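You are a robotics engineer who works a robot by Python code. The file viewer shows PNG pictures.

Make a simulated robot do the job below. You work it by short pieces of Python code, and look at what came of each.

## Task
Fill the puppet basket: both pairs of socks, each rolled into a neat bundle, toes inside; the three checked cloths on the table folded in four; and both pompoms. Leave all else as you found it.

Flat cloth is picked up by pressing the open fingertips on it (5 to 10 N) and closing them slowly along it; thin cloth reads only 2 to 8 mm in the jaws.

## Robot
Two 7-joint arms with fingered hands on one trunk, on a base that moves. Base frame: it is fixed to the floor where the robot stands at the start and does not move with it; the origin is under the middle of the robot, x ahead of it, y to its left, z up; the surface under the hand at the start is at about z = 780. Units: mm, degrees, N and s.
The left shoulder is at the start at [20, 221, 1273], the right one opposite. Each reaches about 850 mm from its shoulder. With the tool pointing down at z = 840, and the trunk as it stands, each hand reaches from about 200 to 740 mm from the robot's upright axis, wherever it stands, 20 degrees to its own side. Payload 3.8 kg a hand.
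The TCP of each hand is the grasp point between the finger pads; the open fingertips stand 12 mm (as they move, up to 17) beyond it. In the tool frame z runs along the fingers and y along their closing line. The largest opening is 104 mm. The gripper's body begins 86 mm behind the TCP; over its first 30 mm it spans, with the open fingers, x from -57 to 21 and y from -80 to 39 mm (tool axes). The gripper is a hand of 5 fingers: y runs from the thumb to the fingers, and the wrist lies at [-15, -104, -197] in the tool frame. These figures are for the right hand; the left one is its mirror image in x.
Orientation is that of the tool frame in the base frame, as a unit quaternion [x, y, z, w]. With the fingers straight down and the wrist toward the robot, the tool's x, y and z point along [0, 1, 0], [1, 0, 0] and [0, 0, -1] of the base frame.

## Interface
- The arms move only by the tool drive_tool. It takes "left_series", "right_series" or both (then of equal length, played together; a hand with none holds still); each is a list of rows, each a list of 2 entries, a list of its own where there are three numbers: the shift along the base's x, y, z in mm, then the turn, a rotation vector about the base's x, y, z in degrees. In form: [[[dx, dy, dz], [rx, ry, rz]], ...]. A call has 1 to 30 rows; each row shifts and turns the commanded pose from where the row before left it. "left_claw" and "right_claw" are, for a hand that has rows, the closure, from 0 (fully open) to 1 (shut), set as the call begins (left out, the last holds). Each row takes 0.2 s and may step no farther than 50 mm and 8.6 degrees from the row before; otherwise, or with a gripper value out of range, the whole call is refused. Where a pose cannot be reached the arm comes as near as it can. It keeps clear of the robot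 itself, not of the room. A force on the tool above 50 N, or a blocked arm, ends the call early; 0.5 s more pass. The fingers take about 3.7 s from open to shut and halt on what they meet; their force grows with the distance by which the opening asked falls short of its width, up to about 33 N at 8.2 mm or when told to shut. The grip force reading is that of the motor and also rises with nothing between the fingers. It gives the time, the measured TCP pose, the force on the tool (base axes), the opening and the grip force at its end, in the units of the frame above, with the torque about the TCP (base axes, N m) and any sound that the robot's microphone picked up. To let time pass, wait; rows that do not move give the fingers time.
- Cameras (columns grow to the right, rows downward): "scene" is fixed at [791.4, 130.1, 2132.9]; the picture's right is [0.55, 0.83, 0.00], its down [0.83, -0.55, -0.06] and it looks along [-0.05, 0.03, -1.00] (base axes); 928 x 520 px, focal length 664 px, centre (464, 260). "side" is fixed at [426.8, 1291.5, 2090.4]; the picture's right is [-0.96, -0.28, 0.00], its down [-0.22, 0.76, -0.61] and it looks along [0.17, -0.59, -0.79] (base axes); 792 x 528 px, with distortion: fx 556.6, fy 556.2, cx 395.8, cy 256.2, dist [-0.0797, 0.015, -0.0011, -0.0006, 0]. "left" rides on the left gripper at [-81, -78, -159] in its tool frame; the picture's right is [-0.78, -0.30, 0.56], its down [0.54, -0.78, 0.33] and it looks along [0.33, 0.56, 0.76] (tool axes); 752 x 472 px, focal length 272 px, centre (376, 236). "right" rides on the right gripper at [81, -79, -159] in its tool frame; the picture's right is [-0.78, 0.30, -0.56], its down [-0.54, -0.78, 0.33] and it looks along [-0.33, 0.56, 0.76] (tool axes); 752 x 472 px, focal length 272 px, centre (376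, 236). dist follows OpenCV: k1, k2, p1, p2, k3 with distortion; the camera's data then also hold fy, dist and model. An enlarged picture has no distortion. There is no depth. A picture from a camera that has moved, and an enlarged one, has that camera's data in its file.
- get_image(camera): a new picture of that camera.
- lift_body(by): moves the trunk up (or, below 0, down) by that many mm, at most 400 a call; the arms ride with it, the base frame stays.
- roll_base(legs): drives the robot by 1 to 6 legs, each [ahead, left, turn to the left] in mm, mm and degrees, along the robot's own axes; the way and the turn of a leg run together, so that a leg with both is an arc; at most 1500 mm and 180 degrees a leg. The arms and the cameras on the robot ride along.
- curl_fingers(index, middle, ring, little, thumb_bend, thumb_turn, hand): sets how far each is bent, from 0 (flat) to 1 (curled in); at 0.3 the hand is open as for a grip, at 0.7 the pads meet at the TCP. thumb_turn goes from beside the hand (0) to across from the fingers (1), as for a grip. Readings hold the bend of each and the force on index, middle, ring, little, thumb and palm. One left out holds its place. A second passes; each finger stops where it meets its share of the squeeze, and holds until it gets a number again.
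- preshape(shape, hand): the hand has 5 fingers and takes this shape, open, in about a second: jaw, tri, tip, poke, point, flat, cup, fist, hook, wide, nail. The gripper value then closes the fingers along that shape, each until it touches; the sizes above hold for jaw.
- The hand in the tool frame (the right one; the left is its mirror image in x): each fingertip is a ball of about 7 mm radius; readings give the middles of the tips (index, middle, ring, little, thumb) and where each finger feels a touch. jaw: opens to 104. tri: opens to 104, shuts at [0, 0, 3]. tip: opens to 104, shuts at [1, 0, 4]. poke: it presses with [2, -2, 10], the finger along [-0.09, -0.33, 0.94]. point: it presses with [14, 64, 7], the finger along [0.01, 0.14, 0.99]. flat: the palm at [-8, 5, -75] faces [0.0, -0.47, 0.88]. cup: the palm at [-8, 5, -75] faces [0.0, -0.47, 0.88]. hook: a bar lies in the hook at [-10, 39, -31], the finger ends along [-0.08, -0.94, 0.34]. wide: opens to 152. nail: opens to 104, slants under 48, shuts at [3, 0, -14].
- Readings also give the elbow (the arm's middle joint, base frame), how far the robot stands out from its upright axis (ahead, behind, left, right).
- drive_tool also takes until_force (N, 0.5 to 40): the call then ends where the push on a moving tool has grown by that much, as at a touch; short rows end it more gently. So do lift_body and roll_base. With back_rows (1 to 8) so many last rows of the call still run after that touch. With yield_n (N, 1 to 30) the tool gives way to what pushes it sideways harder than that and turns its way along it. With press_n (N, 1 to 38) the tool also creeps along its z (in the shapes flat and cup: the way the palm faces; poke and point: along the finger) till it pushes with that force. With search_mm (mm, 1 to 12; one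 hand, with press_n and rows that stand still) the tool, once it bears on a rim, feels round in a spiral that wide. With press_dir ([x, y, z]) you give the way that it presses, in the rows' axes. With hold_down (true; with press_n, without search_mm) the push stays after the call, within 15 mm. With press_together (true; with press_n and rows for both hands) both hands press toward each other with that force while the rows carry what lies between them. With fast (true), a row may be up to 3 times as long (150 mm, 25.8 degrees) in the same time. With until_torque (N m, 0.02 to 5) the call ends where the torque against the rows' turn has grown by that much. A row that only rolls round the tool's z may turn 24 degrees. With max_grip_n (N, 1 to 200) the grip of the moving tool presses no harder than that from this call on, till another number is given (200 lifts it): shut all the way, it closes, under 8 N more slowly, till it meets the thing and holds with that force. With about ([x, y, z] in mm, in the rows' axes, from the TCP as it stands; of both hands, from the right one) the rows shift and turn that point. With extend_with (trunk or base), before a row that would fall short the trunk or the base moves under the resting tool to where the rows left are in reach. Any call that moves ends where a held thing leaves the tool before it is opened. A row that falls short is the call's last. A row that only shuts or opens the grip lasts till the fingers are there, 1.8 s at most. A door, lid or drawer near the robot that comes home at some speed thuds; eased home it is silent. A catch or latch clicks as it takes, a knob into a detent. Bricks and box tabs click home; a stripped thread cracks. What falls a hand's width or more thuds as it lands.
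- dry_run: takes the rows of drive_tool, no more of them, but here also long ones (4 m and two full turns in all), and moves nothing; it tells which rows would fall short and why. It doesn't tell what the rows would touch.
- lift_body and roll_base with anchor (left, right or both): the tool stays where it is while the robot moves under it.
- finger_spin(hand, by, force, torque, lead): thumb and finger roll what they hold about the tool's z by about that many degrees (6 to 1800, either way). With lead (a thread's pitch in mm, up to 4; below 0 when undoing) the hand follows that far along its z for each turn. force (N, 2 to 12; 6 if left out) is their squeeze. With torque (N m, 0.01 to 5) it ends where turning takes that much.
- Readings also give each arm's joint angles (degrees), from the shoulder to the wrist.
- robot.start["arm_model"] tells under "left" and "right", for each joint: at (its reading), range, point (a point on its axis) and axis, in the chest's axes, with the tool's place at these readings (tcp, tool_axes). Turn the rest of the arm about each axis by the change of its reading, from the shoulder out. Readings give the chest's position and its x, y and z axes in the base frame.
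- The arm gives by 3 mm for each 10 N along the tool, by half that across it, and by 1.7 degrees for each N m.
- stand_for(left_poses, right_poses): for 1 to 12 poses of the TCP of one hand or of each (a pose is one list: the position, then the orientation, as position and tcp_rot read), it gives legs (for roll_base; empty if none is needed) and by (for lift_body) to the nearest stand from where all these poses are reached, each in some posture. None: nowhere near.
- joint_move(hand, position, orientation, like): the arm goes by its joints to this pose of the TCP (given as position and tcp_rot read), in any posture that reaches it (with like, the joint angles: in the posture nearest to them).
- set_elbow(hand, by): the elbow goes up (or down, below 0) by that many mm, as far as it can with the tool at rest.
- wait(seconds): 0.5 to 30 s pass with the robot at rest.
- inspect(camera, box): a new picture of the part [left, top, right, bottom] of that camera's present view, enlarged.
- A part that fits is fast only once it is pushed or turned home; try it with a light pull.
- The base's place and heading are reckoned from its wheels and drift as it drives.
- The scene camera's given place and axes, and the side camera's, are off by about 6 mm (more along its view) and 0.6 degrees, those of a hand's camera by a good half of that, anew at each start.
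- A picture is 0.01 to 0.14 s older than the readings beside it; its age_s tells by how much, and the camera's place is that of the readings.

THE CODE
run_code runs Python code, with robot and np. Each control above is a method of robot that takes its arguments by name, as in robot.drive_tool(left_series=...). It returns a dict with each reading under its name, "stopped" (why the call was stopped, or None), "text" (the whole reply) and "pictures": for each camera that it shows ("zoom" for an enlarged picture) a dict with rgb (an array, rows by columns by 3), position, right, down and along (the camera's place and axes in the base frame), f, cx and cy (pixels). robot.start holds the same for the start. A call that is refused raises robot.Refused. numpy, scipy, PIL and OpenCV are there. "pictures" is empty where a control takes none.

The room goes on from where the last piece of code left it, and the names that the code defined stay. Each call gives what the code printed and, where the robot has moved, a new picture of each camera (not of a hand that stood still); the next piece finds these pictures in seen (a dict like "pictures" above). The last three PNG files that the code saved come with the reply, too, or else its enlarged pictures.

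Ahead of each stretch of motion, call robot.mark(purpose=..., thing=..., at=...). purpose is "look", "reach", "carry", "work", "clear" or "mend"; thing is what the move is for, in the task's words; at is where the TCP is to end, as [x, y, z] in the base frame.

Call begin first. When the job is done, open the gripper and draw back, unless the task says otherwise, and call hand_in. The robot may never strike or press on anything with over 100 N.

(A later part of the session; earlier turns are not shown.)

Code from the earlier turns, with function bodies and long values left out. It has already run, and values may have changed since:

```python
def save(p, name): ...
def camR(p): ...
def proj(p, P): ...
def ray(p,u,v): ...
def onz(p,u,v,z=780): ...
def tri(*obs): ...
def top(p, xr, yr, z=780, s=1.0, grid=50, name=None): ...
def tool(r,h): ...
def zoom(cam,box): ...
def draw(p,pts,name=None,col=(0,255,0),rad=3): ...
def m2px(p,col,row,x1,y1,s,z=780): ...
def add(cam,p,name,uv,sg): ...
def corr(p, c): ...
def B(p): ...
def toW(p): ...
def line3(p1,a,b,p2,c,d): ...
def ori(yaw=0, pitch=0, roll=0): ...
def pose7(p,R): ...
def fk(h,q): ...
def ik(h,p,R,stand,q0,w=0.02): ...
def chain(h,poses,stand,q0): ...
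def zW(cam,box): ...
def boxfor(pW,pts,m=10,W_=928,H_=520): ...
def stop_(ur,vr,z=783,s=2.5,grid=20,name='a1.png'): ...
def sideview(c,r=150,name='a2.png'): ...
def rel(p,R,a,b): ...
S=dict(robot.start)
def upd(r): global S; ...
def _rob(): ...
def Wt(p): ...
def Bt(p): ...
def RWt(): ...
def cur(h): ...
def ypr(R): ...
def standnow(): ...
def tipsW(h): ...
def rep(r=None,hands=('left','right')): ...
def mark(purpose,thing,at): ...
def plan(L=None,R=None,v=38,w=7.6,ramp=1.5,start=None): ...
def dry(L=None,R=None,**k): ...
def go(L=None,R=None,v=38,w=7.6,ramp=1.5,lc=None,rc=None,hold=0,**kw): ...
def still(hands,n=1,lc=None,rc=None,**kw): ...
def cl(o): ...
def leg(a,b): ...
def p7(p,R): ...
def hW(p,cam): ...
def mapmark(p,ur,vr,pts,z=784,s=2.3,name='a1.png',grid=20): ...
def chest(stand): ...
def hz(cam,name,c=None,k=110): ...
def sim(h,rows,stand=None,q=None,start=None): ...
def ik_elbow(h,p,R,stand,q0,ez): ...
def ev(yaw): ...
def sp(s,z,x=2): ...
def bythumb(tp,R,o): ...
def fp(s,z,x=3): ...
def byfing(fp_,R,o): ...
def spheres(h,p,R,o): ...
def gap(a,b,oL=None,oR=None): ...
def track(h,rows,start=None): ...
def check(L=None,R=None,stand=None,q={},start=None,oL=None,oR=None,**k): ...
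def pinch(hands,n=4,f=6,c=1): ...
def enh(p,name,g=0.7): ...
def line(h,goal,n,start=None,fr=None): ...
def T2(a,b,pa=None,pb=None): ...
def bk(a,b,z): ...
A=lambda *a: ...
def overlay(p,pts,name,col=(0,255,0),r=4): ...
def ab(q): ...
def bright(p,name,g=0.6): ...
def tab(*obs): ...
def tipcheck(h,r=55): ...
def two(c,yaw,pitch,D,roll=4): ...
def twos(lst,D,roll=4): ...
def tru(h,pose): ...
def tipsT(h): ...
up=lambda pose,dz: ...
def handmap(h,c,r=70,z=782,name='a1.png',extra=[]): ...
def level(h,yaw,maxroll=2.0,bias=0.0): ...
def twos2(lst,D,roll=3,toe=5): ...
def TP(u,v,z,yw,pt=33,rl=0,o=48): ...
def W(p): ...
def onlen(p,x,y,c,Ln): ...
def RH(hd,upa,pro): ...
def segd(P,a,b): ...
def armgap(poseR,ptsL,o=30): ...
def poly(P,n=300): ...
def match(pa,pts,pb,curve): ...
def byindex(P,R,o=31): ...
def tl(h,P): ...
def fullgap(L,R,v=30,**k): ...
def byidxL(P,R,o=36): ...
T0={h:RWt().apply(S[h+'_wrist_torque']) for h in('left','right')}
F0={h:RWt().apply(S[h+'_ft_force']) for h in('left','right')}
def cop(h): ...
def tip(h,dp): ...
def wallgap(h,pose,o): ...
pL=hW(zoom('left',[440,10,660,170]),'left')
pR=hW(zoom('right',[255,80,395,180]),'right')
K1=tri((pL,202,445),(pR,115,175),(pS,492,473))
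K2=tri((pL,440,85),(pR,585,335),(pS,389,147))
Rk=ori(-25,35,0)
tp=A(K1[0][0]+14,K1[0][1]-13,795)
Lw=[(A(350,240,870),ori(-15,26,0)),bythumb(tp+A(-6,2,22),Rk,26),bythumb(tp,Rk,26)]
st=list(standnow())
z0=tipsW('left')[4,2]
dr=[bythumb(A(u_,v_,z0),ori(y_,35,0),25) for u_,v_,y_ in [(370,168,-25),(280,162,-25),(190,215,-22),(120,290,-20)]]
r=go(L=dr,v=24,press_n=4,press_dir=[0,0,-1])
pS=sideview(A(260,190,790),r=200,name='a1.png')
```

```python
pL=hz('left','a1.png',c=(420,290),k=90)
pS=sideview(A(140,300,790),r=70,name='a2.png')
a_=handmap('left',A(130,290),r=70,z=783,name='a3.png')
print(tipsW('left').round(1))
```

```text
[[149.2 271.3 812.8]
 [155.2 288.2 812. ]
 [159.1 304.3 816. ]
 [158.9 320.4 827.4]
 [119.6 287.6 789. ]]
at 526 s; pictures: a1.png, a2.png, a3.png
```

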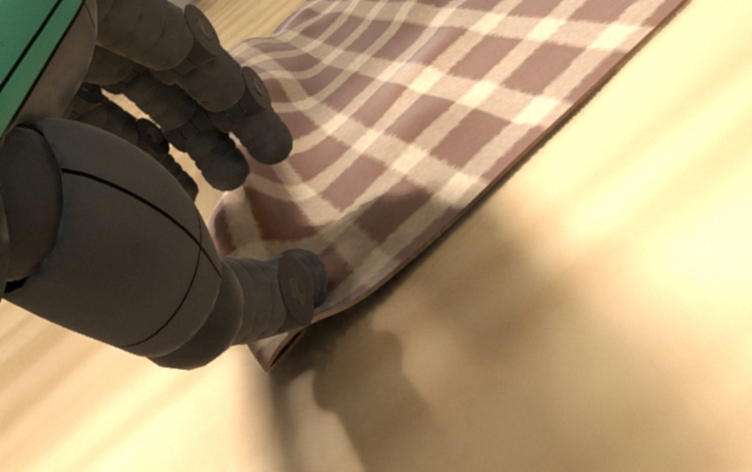

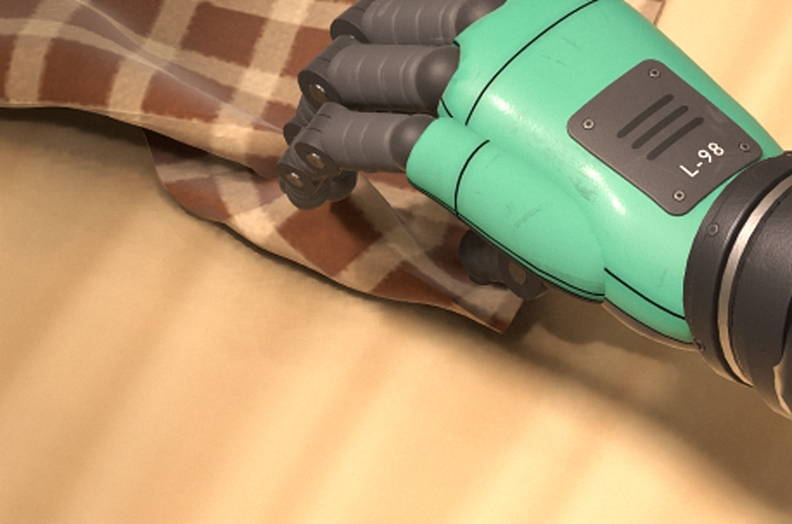

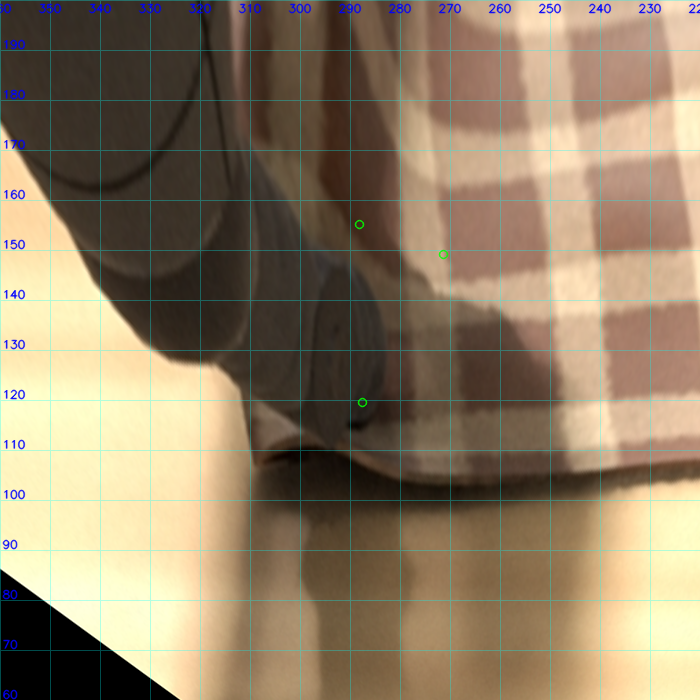

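```python
p1=hW(zoom('left',[360,300,440,350]),'left'); bright(p1,'a1.png',0.7)
p2=sideview(A(125,305,783),r=40,name=None); bright(p2,'a2.png',0.8)
p3=sideview(A(320,285,783),r=75,name=None); bright(p3,'a3.png',0.8)
```

```text
at 526 s; pictures: a1.png, a2.png, a3.png
```

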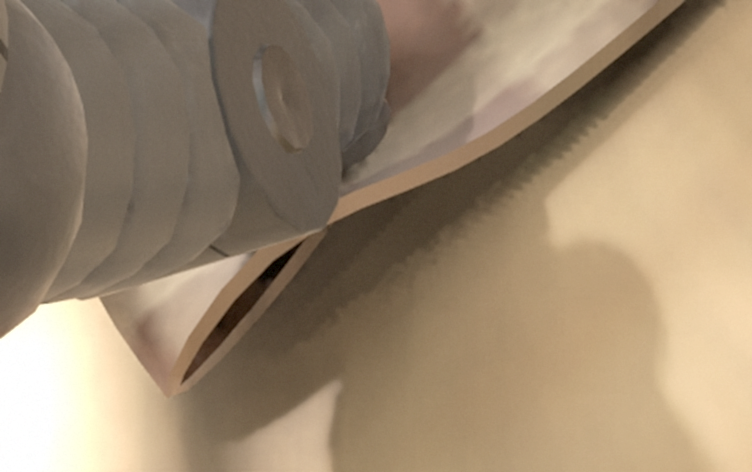

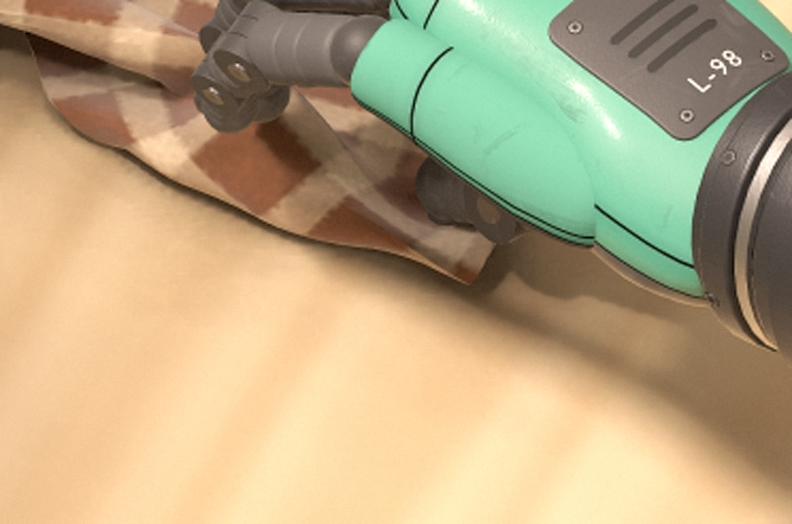

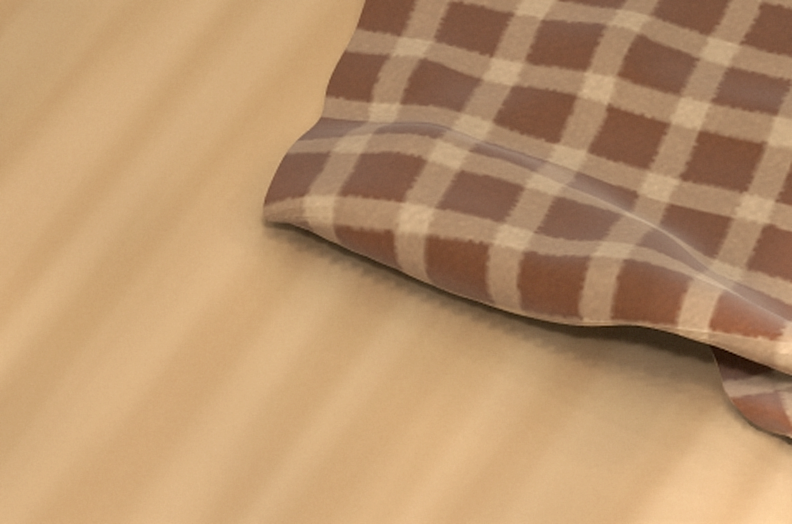

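```python
K2=A(125,81,0); K3=A(386,113,0); mid=(K2+K3)/2; hd0=np.degrees(np.arctan2(*(K3-K2)[[1,0]]))+90; print(hd0)
e0=A(np.cos(np.radians(hd0)),np.sin(np.radians(hd0)),0)
c0=mid+e0*(45+42.5)
PR=tru('right',(c0+A(0,0,802),ori(hd0,0,-1.5)))
Rw=[(A(200,50,880),ori(50,6,0)),up(PR,40),PR]
Lw=[(A(130,292,835),ori(-20,33,0)),(A(115,380,875),ori(-15,28,0)),(A(105,430,885),ori(-10,25,0))]
turn=[tru('right',(A(u_,v_,794),ori(y_,0,-1.5))) for u_,v_,y_ in [(c0[0]-12,c0[1]+3,hd0-30),(200,192,35),(140,198,6),(63,200,0)]]
print(check(L=Lw,R=Rw,oR=70,oL=26)); print(check(L=Lw+[Lw[-1]]*4,R=Rw+turn,oR=70,oL=26)); dry(R=Rw+turn)
```

```text
96.989885044001
left 14 rows err 9.9 2.8 elbow v min 574.0 z min 929.0 wrist v min 366.0 z min 908.0 cam z min 891.0   
   q min [-61.  46. -21. 132. -18. -38.  50.] max [-11.  67.  44. 142.  19. -27.  54.] end [-61.  67.  44. 142.  19. -27.  53.]
right 14 rows err 0.0 0.0 elbow v min -354.0 z min 1000.0 wrist v min -121.0 z min 999.0 cam z min 959.0   
   q min [ 30.  14. -61.  64.  34. -75. -60.] max [ 70.  80. -42. 134.  86. -42.  53.] end [ 67.  14. -61.  64.  85. -72. -60.]
hand gap 124
True
left 28 rows err 9.6 2.8 elbow v min 574.0 z min 929.0 wrist v min 366.0 z min 908.0 cam z min 891.0   
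   q min [-64.  46. -21. 132. -18. -38.  48.] max [-11.  68.  46. 142.  22. -27.  56.] end [-64.  68.  46. 142.  17. -27.  56.]
right 28 rows err 0.0 0.0 elbow v min -353.0 z min 896.0 wrist v min -121.0 z min 991.0 cam z min 951.0   
   q min [  30.   14.  -71.   64.   -1. -104.  -60.] max [ 70.  80. -42. 134.  86. -42.  71.] end [  40.   15.  -71.  118.   -1. -104.   71.]
hand gap 56
True
dry 28 rows: every row is in reach
right fingertips at the last pose, as now bent (base frame): [[613.0, 97.0, 790.0], [610.0, 80.0, 791.0], [609.0, 63.0, 794.0], [609.0, 50.0, 807.0], [568.0, 98.0, 791.0]]
at 526 s; pictures: scene, side
```

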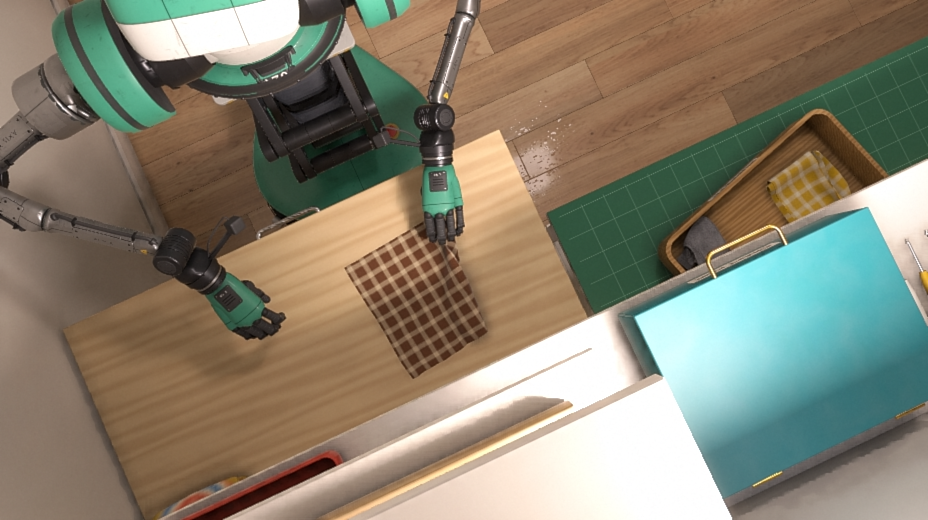

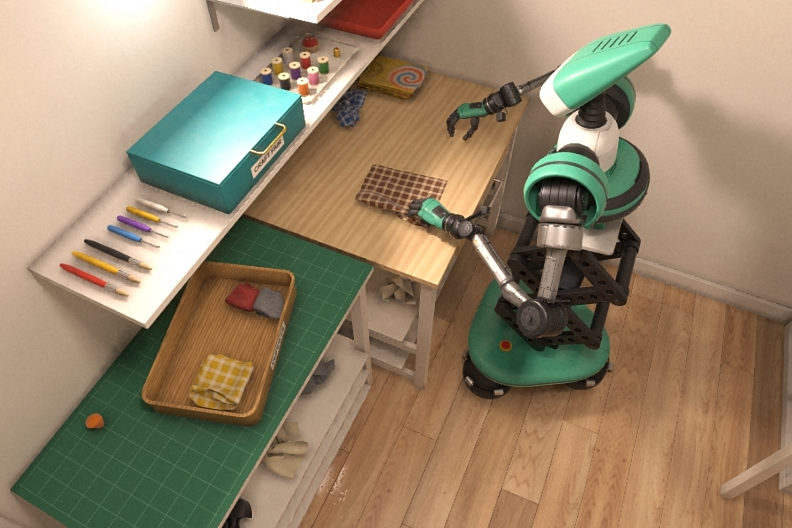

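```python
import inspect as _insp
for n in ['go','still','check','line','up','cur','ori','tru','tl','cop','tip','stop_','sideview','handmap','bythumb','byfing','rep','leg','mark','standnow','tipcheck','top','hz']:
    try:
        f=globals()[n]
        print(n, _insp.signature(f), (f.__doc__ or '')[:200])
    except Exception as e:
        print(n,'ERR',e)
print(cur('left'),cur('right'))
print(standnow())
try:
    print('Rw',Rw); print('turn',turn); print('PR',PR)
except Exception as e: print(e)
```

```text
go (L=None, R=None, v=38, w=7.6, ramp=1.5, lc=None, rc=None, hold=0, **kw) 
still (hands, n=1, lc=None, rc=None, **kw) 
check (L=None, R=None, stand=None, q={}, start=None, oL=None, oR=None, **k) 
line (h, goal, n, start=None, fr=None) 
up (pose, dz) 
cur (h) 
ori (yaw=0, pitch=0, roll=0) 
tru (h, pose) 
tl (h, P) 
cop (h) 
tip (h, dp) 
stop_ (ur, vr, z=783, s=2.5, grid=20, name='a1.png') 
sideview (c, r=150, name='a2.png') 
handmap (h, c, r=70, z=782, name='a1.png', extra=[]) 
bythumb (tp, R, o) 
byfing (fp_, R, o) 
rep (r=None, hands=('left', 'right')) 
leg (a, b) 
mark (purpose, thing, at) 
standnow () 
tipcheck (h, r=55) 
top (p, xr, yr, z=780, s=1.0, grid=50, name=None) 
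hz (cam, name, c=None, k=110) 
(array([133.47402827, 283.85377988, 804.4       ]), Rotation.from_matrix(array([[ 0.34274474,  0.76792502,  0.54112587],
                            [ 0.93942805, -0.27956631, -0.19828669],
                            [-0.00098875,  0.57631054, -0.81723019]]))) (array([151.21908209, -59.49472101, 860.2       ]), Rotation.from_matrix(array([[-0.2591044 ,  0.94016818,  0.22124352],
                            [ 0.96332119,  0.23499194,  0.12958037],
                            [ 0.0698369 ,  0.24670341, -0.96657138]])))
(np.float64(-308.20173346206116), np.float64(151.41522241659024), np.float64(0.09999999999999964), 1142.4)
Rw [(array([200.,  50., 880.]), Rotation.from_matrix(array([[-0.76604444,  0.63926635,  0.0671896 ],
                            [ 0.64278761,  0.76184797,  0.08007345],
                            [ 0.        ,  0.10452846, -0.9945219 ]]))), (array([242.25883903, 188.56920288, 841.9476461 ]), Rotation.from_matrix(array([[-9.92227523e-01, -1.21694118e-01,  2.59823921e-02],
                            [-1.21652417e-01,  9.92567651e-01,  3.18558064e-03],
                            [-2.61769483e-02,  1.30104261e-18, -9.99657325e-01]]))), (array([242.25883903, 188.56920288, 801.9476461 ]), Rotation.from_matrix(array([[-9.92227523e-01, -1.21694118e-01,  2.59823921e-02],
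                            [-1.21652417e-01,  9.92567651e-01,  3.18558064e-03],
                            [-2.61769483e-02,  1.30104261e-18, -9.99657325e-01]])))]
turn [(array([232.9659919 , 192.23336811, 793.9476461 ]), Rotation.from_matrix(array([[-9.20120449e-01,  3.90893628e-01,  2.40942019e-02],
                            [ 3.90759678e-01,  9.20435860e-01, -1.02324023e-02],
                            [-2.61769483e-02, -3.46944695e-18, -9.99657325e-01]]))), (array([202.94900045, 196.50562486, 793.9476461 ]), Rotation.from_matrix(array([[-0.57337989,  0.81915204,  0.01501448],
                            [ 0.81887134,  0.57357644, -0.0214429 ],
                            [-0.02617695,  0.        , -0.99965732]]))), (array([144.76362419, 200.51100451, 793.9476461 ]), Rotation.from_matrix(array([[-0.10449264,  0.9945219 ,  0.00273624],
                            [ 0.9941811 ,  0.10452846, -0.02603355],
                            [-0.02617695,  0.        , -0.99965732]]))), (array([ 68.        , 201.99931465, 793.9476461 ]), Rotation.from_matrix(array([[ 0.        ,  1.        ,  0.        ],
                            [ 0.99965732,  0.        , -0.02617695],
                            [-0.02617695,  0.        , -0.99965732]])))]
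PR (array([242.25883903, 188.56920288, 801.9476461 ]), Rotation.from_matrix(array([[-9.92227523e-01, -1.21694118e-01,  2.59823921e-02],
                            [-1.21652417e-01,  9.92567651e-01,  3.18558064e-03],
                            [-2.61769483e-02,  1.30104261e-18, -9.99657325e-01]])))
at 526 s; pictures: none, as the robot has not moved
```

```python
stop_((-40,430),(-80,420),z=783,s=2.0,grid=20,name='a1.png')
sideview((250,200,783),260,name='a2.png')
r=robot.get_image(camera='scene'); save(r['pictures']['scene']['rgb'],'a3.png') if False else None
from PIL import Image
Image.fromarray(r['pictures']['scene']['rgb']).save('a3.png')
```

```text
at 526 s; pictures: a1.png, a2.png, a3.png
```

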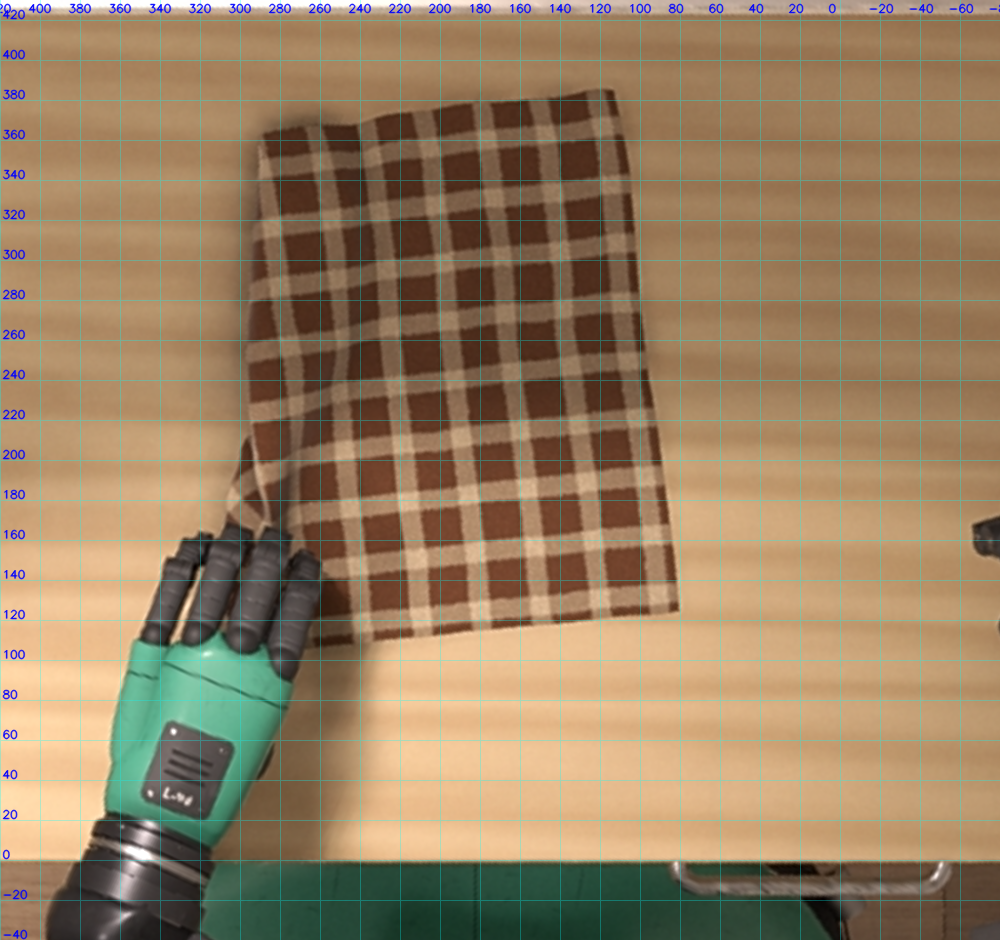

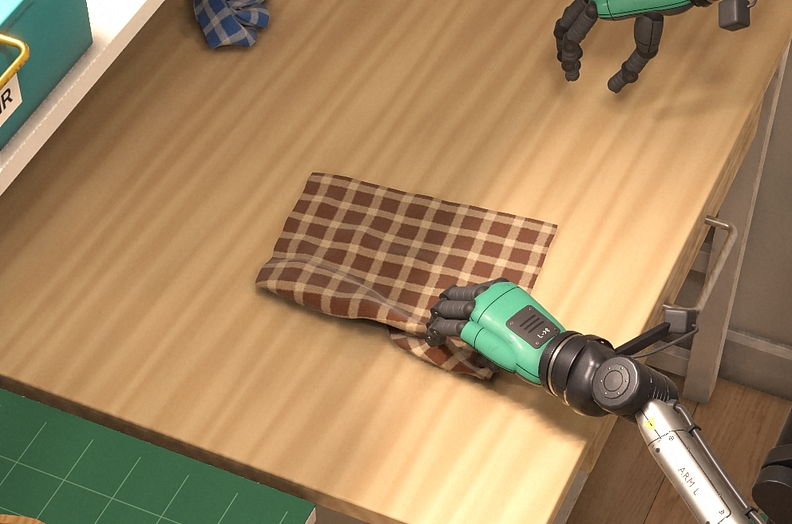

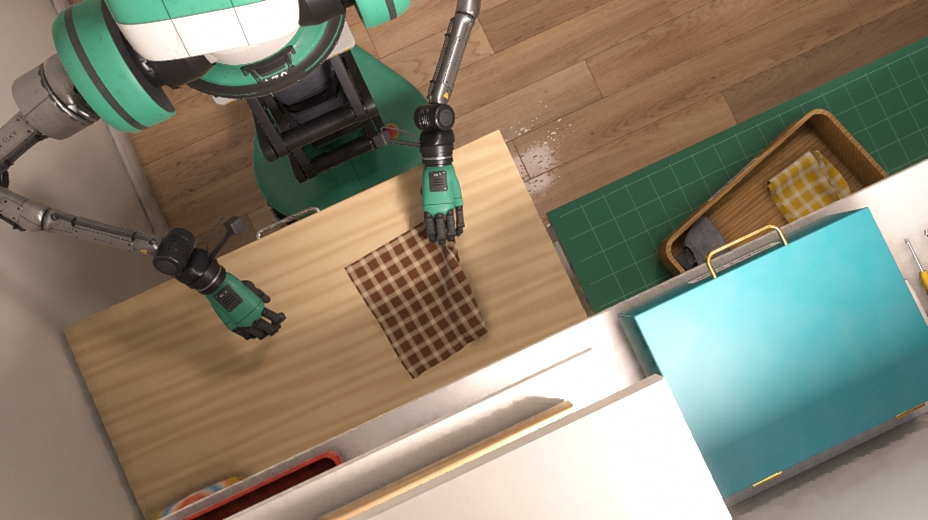

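```python
st=standnow(); print(st)
cL=cur('left'); cR=cur('right')
st2=(st[0],st[1],st[2],1212.4)
Lpark=(np.array([150,420,890.]),ori(-15,35,0))
try:
    res=check(L=[(cL[0]+[20,60,75],cL[1]),(Lpark[0],Lpark[1]),Lpark],R=Rw,stand=st2,start={'left':up(cL,70),'right':up(cR,70)},oL=25,oR=70)
    print(res)
except Exception as e:
    import traceback; traceback.print_exc()
```

```text
(np.float64(-308.20173346206116), np.float64(151.41522241659024), np.float64(0.09999999999999964), 1142.4)
left 14 rows err 0.0 0.0 elbow v min 574.0 z min 998.0 wrist v min 370.0 z min 976.0 cam z min 959.0   
   q min [-27.  46. -23. 125. -16. -28.  51.] max [-11.  59.   2. 128.  -8. -16.  59.] end [-27.  58.   2. 125.  -8. -16.  59.]
right 14 rows err 0.0 0.0 elbow v min -348.0 z min 1060.0 wrist v min -121.0 z min 999.0 cam z min 959.0   
   q min [ 30.   6. -64.  44.  34. -68. -74.] max [ 65.  76. -45. 130.  88. -42.  50.] end [ 63.   6. -64.  44.  88. -66. -74.]
hand gap 161
True
at 526 s; pictures: none, as the robot has not moved
```

```python
mark('clear','brown checked cloth',[134,284,874])
r=robot.lift_body(by=70); upd(r); rep(r)
cL=cur('left')
mark('reach','brown checked cloth',PR[0])
r=go(L=[(cL[0]+[10,50,8],cL[1]),Lpark],R=[(np.array([200,60,915.]),Rw[0][1]),(Rw[1][0]+[0,0,5],Rw[1][1]),(Rw[2][0]+[0,0,2],Rw[2][1])],rc=cl(70))
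rep(r)
stop_((-40,430),(-80,420),z=783,s=2.0,grid=20,name='a1.png')
sideview((250,200,783),260,name='a2.png')
```

```text
> stops so far: 1
left [134.2 285.1 869.8] ypr [-19.9  35.1   0.1] open 27.4 grip 0.0 F [-0.8 -1.  -1.2] ff [0.1, 0.0, 0.0, 0.1, 0.0, 0.0] elbow [-335.  530.  970.] q [-16.  34. -16. 127.  -2. -26.  28.]
right [151.6 -59.  929.4] ypr [14.  14.2  4.4] open 30.4 grip 0.0 F [-0.3  0.2 -0.3] ff [0.0, 0.1, 0.1, 0.1, 0.0, 0.0] elbow [-228. -346. 1118.] q [ 16.  73. -29. 131.  34. -45.  48.]
t 527.1 stand [-3.082e+02  1.515e+02  1.000e-01  1.213e+03]
Traceback (most recent call last):
  File "code248", line 5, in <module>
    r=go(L=[(cL[0]+[10,50,8],cL[1]),Lpark],R=[(np.array([200,60,915.]),Rw[0][1]),(Rw[1][0]+[0,0,5],Rw[1][1]),(Rw[2][0]+[0,0,2],Rw[2][1])],rc=cl(70))
  File "code11", line 54, in go
    rows=plan(L,R,v,w,ramp)
  File "code11", line 34, in plan
    n=len(next(iter(ways.values()))); assert all(len(x)==n for x in ways.values())
                                             ~~~^^^^^^^^^^^^^^^^^^^^^^^^^^^^^^^^^^
AssertionError
at 527 s; pictures: scene, right, left, side
```

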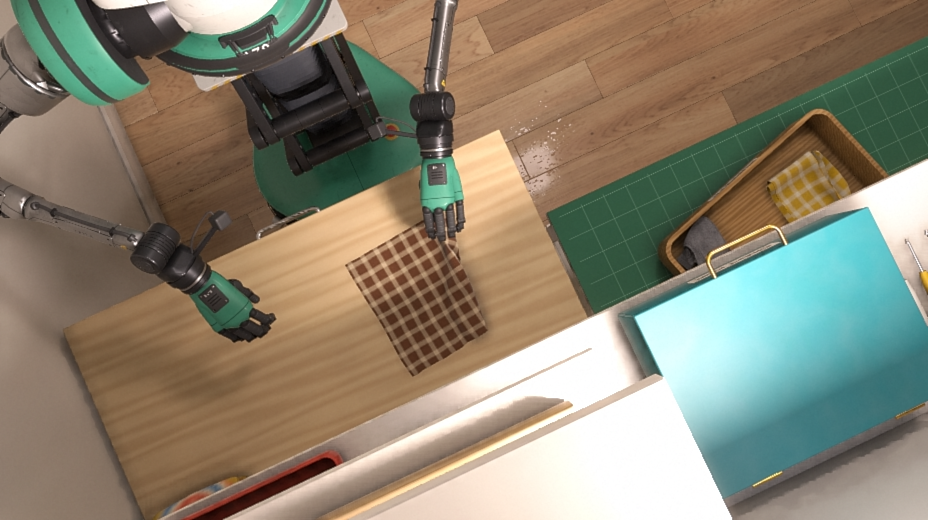

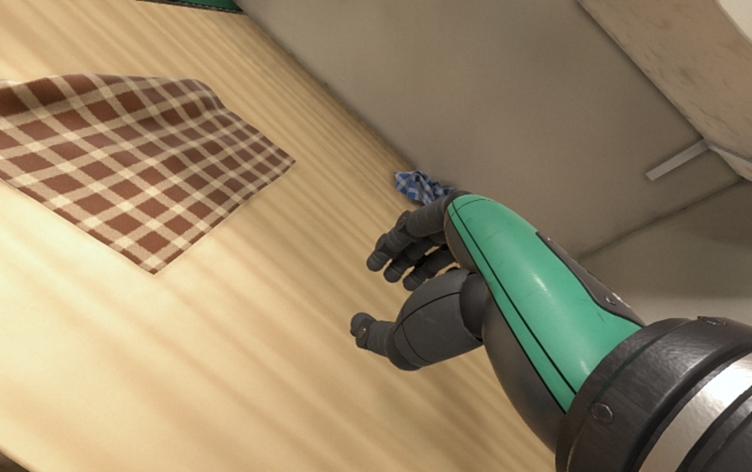

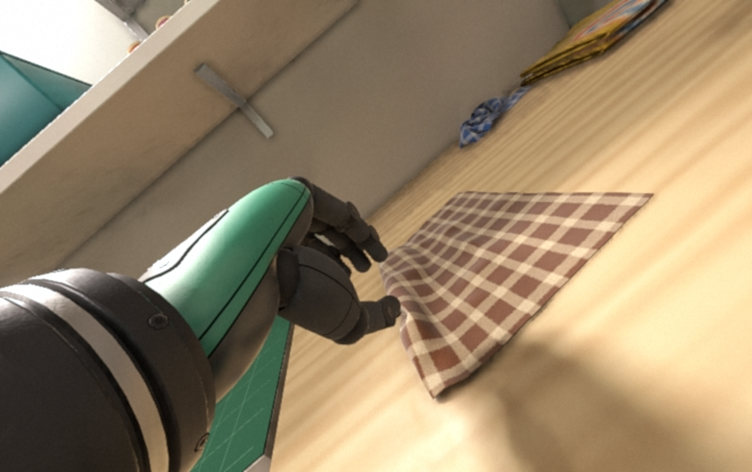

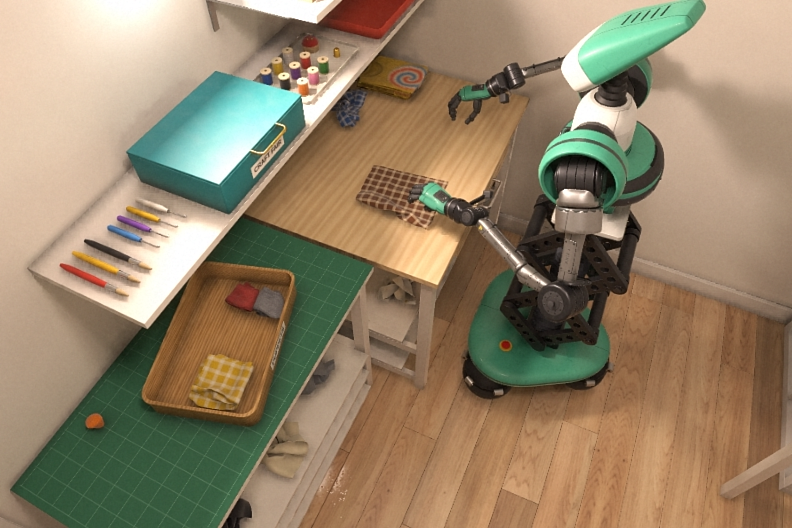

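```python
cL=cur('left')
mark('reach','brown checked cloth',PR[0])
r=go(L=[(np.array([146,385,885.]),ori(-17,35,0)),Lpark,Lpark],R=[(np.array([200,60,910.]),Rw[0][1]),(Rw[1][0]+[0,0,5],Rw[1][1]),(Rw[2][0]+[0,0,4],Rw[2][1])],rc=cl(70))
rep(r)
stop_((-40,430),(-80,420),z=783,s=2.0,grid=20,name='a1.png')
sideview((250,200,783),260,name='a2.png')
```

```text
> left joints allow a turn about the tool's z of: [270.0, -60.0]
  > right joints allow a turn about the tool's z of: [160.0, -10.0]
  > stops so far: 1
left [150.5 420.2 891.6] ypr [-14.7  34.9  -0.4] open 27.4 grip 0.2 F [-0.6 -1.1 -1.2] ff [0.1, 0.0, 0.0, 0.0, 0.0, 0.1] elbow [-343.  600. 1039.] q [-26.  51.   4. 125.  12. -16.  35.]
right [242.6 188.5 806.3] ypr [97.1 -0.3 -1.7] open 69.5 grip 0.0 F [-0.2  0.2  0.2] ff [0.1, 0.0, 0.0, 0.1, 0.0, 0.1] elbow [ -21.  -68. 1061.] q [ 61.   5. -58.  44.  82. -69. -74.]
t 530.5 stand [-3.082e+02  1.515e+02  1.000e-01  1.213e+03]
at 531 s; pictures: scene, right, left, side, a1.png, a2.png
```

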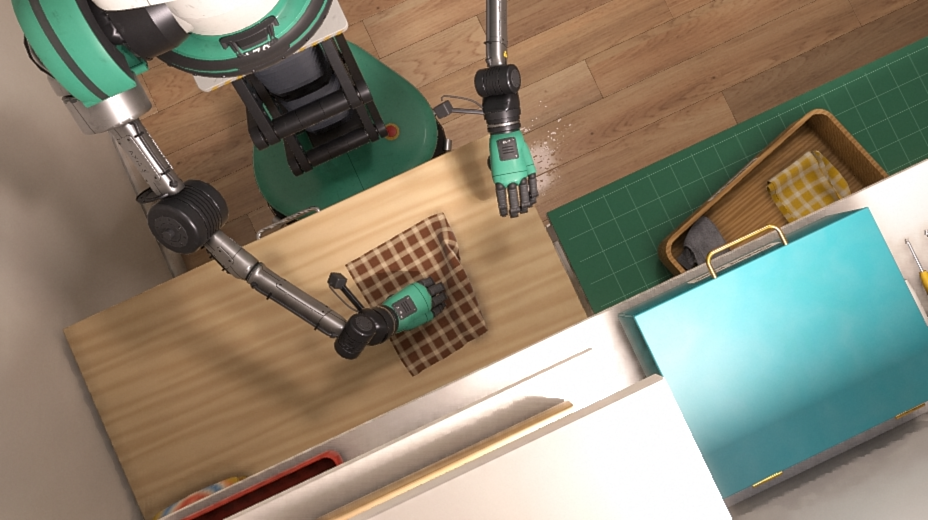

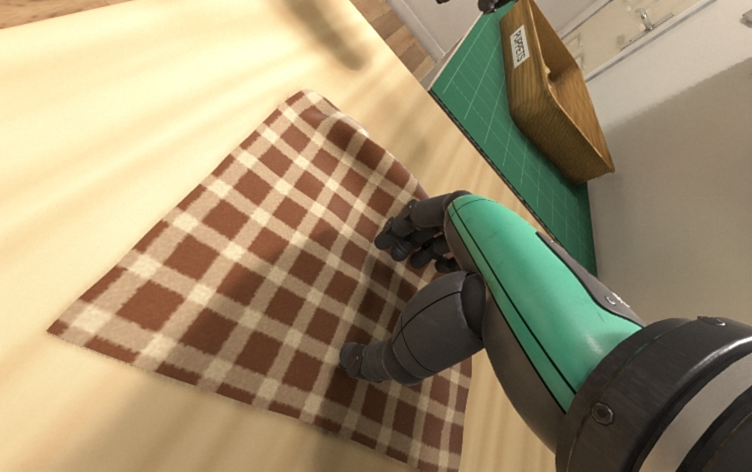

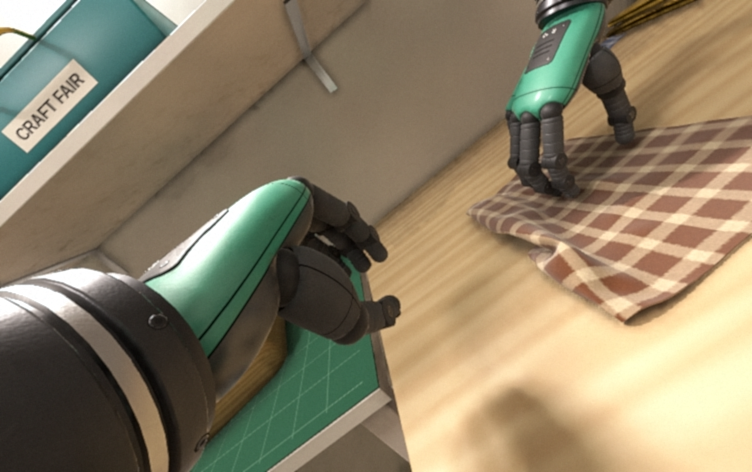

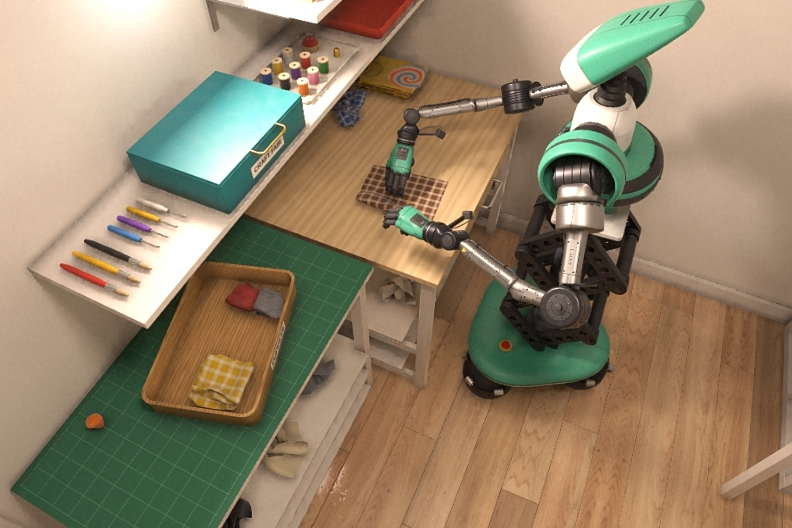

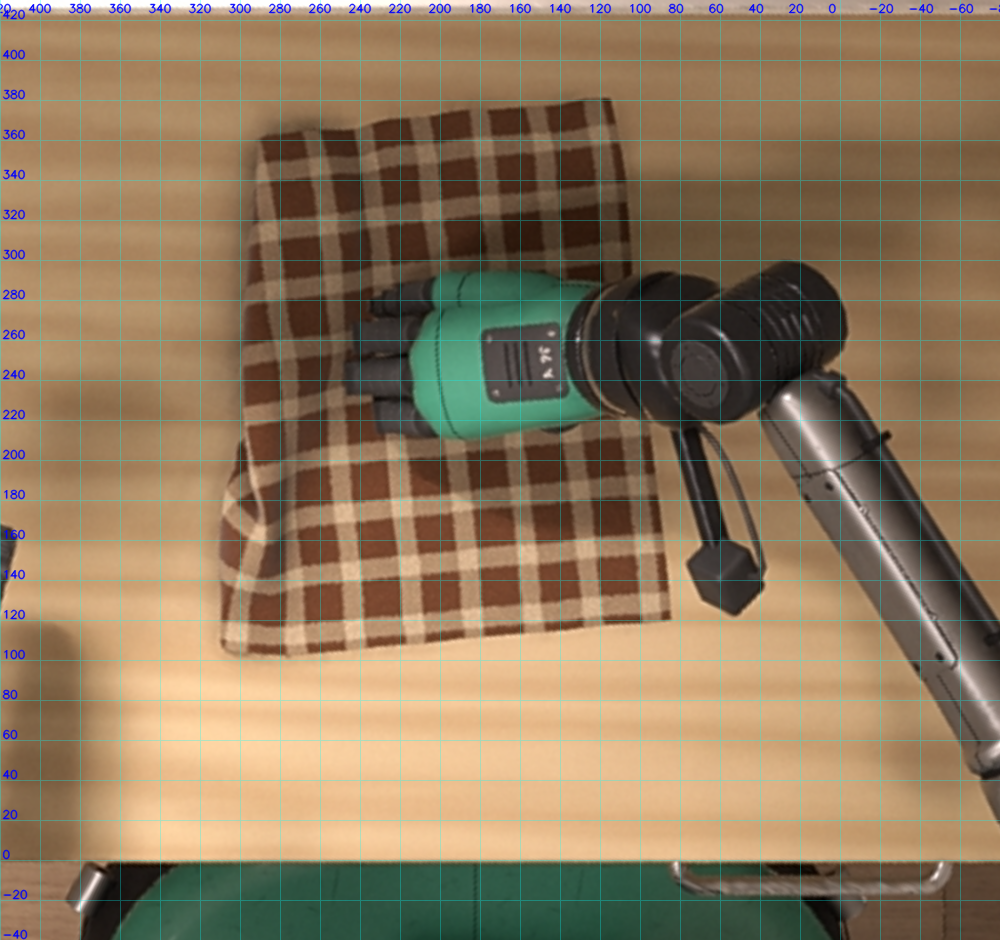

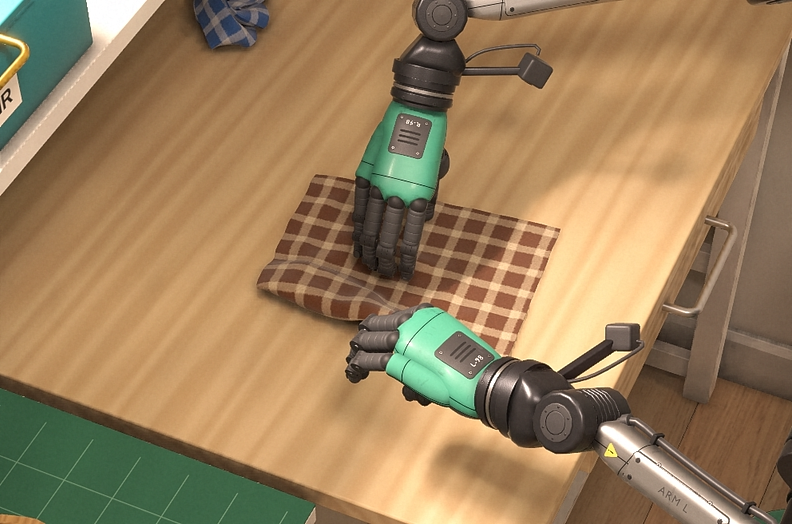

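```python
print({k:(type(v)) for k,v in S.items()} if isinstance(S,dict) else S)
print(T0,F0)
import dis
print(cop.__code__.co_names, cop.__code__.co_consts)
```

```text
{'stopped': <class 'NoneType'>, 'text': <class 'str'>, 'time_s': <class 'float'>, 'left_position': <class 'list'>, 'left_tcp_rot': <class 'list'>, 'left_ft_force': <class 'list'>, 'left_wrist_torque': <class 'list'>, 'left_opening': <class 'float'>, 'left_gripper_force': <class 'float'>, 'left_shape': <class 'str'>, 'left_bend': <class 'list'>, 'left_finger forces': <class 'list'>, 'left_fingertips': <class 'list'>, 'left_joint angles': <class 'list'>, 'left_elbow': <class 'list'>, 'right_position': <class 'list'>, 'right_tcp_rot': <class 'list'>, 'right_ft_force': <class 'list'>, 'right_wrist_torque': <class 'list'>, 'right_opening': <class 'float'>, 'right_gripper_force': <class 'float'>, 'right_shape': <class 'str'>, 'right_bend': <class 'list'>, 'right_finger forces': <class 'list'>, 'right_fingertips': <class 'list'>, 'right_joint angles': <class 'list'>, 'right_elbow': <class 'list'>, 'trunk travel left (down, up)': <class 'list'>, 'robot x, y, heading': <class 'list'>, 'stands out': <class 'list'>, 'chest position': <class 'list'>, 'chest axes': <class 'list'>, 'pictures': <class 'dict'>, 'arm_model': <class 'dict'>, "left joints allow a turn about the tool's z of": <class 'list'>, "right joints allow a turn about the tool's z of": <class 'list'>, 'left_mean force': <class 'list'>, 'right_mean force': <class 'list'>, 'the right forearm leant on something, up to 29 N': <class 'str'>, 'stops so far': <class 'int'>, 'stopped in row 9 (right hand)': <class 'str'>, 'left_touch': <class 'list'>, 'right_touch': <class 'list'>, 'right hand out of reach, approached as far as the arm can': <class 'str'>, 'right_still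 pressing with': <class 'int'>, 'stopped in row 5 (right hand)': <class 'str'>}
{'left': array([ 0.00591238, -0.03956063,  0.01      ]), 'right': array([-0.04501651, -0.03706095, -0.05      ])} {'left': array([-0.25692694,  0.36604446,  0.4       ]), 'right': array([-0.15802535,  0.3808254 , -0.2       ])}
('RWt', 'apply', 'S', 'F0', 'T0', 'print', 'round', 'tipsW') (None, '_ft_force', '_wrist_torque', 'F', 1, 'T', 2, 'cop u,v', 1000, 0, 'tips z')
at 531 s; pictures: none, as the robot has not moved
```

```python
def zero(h):
    F0[h]=RWt.apply(S[h+'_ft_force']); T0[h]=RWt.apply(S[h+'_wrist_torque'])
zero('right')
r=still(['right'],4,press_n=7,press_dir=[0,0,-1]); rep(r,['right']); cop('right')
```

```text
Traceback (most recent call last):
  File "code251", line 3, in <module>
    zero('right')
    ~~~~^^^^^^^^^
  File "code251", line 2, in zero
    F0[h]=RWt.apply(S[h+'_ft_force']); T0[h]=RWt.apply(S[h+'_wrist_torque'])
          ^^^^^^^^^
AttributeError: 'function' object has no attribute 'apply'
at 531 s; pictures: none, as the robot has not moved
```

```python
def zero(h):
    F0[h]=RWt().apply(S[h+'_ft_force']); T0[h]=RWt().apply(S[h+'_wrist_torque'])
zero('right'); print(F0,T0)
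r=still(['right'],4,press_n=7,press_dir=[0,0,-1]); rep(r,['right']); cop('right')
```

```text
{'left': array([-0.25692694,  0.36604446,  0.4       ]), 'right': array([-0.22736505,  0.16824129,  0.2       ])} {'left': array([ 0.00591238, -0.03956063,  0.01      ]), 'right': array([-0.03364826, -0.04547301, -0.03      ])}
  > right joints allow a turn about the tool's z of: [150.0, -10.0]
  > stops so far: 1
right [242.1 188.8 794.7] ypr [97.  -0.3 -1.7] open 69.5 grip 0.1 F [-0.2  0.1 -0.2] ff [0.0, 0.0, 0.0, 0.0, 0.0, 0.0] elbow [ -22.  -62. 1059.] q [ 60.   4. -57.  42.  82. -68. -76.]
t 531.8 stand [-3.082e+02  1.515e+02  1.000e-01  1.213e+03]
right F [ 0.  -0.1 -0.4] T [0.07 0.   0.  ] cop u,v 1 -177 tips z [790.7 790.8 795.3 808.9 791.2]
at 532 s; pictures: scene, right, side
```

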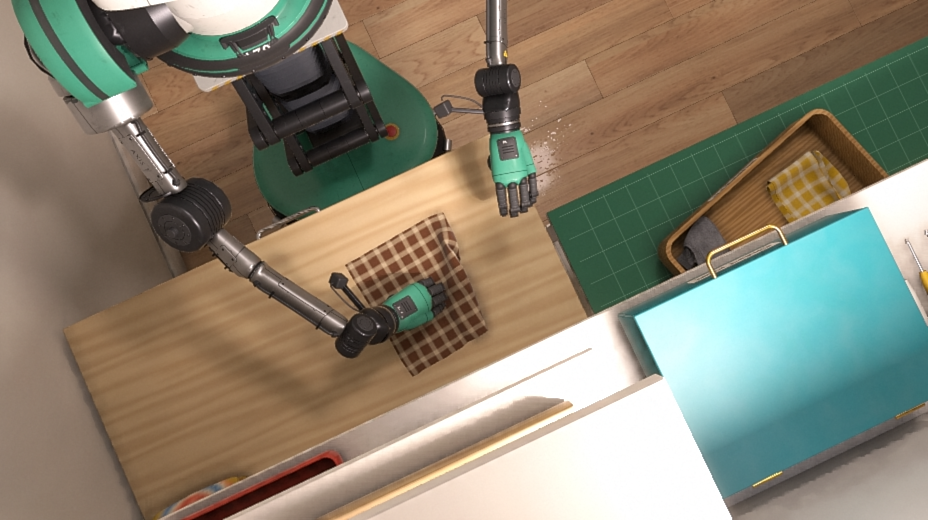

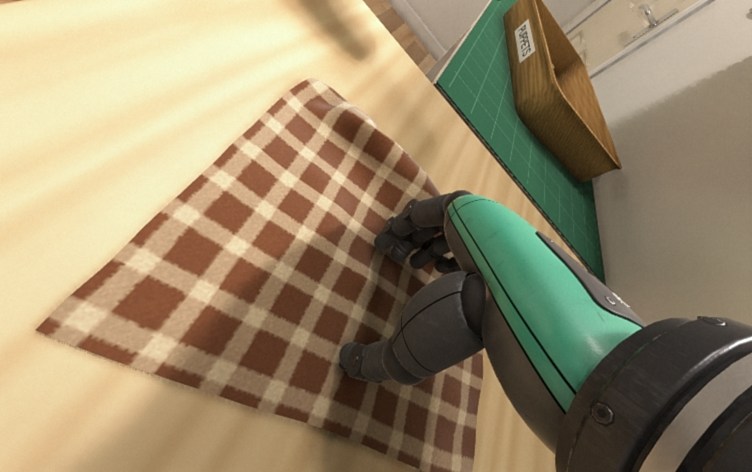

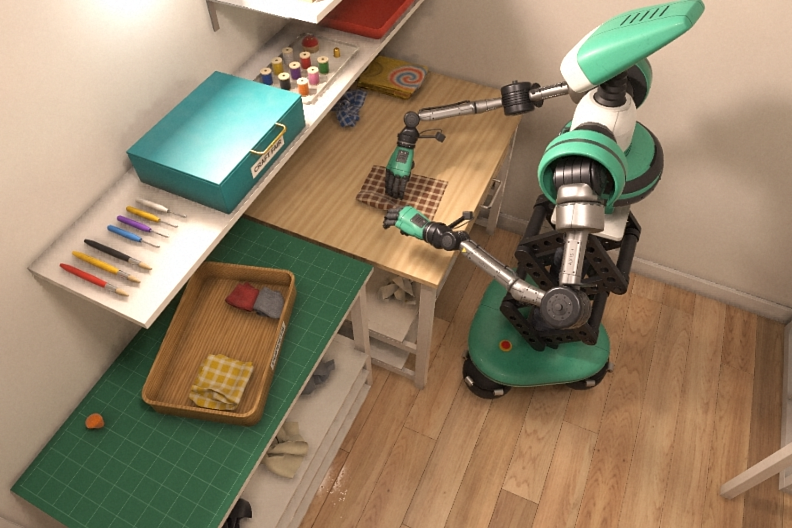

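```python
r=still(['right'],3,press_n=7,press_dir=[0,0,-1]); rep(r,['right']); cop('right')
```

```text
> right joints allow a turn about the tool's z of: [150.0, -10.0]
  > stops so far: 1
right [242.6 189.4 793.3] ypr [97.  -0.1 -1.9] open 69.2 grip 0.1 F [-0.4 -0.7  7.2] ff [0.3, 0.0, 0.1, 0.1, 0.0, 0.0] elbow [ -22.  -61. 1059.] q [ 60.   3. -57.  41.  82. -68. -76.]
t 532.8 stand [-3.0820e+02  1.5150e+02  1.0000e-01  1.2131e+03]
right F [-0.2 -0.8  7. ] T [ 0.1   0.   -0.01] cop u,v -1 14 tips z [789.4 790.  794.2 807.8 789.6]
at 533 s; pictures: scene, side
```

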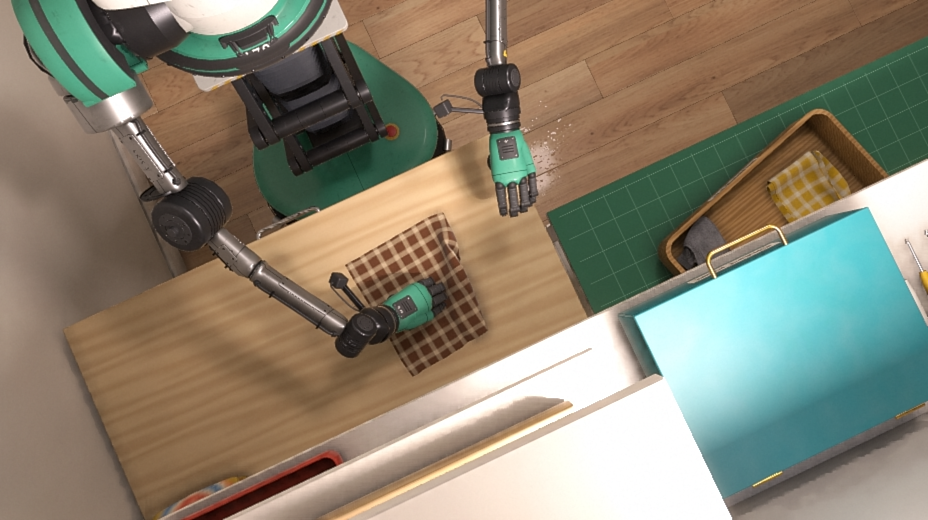

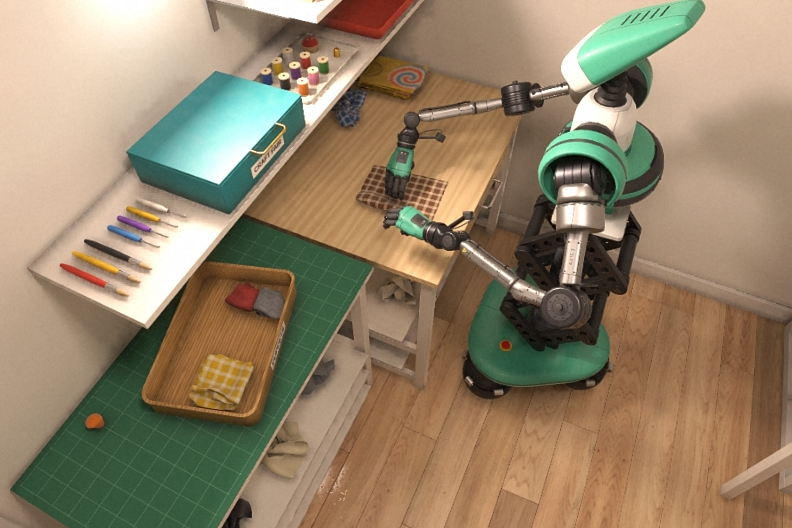

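```python
c=cur('right'); z=c[0][2]
way=[(np.array([p[0],p[1],z]),Rr) for p,Rr in turn[:3]]
way[-1]=(np.array([135,200.5,z]),ori(3,0,-1.5))
mark('work','brown checked cloth',way[-1][0])
r=go(R=way,v=22,w=6,press_n=6,press_dir=[0,0,-1]); rep(r,['right']); cop('right')
stop_((-60,400),(0,440),z=783,s=2.0,grid=20,name='a1.png')
sideview((150,200,783),260,name='a2.png')
```

```text
> right joints allow a turn about the tool's z of: [50.0, -160.0]
  > stops so far: 1
right [136.2 199.9 793.6] ypr [ 3.1  0.6 -1.3] open 53.2 grip 0.8 F [ 1.8 -0.2  6.9] ff [0.7, 0.0, 0.0, 0.1, 0.0, 0.1] elbow [-135.  -99.  953.] q [ 30.  10. -60.  98.  -5. -82.  58.]
t 536.9 stand [-3.0820e+02  1.5150e+02  1.0000e-01  1.2131e+03]
right F [ 2.  -0.4  6.7] T [ 0.05 -0.05  0.01] cop u,v 8 7 tips z [789.1 790.8 794.7 806.2 791.2]
at 537 s; pictures: scene, right, side, a1.png, a2.png
```

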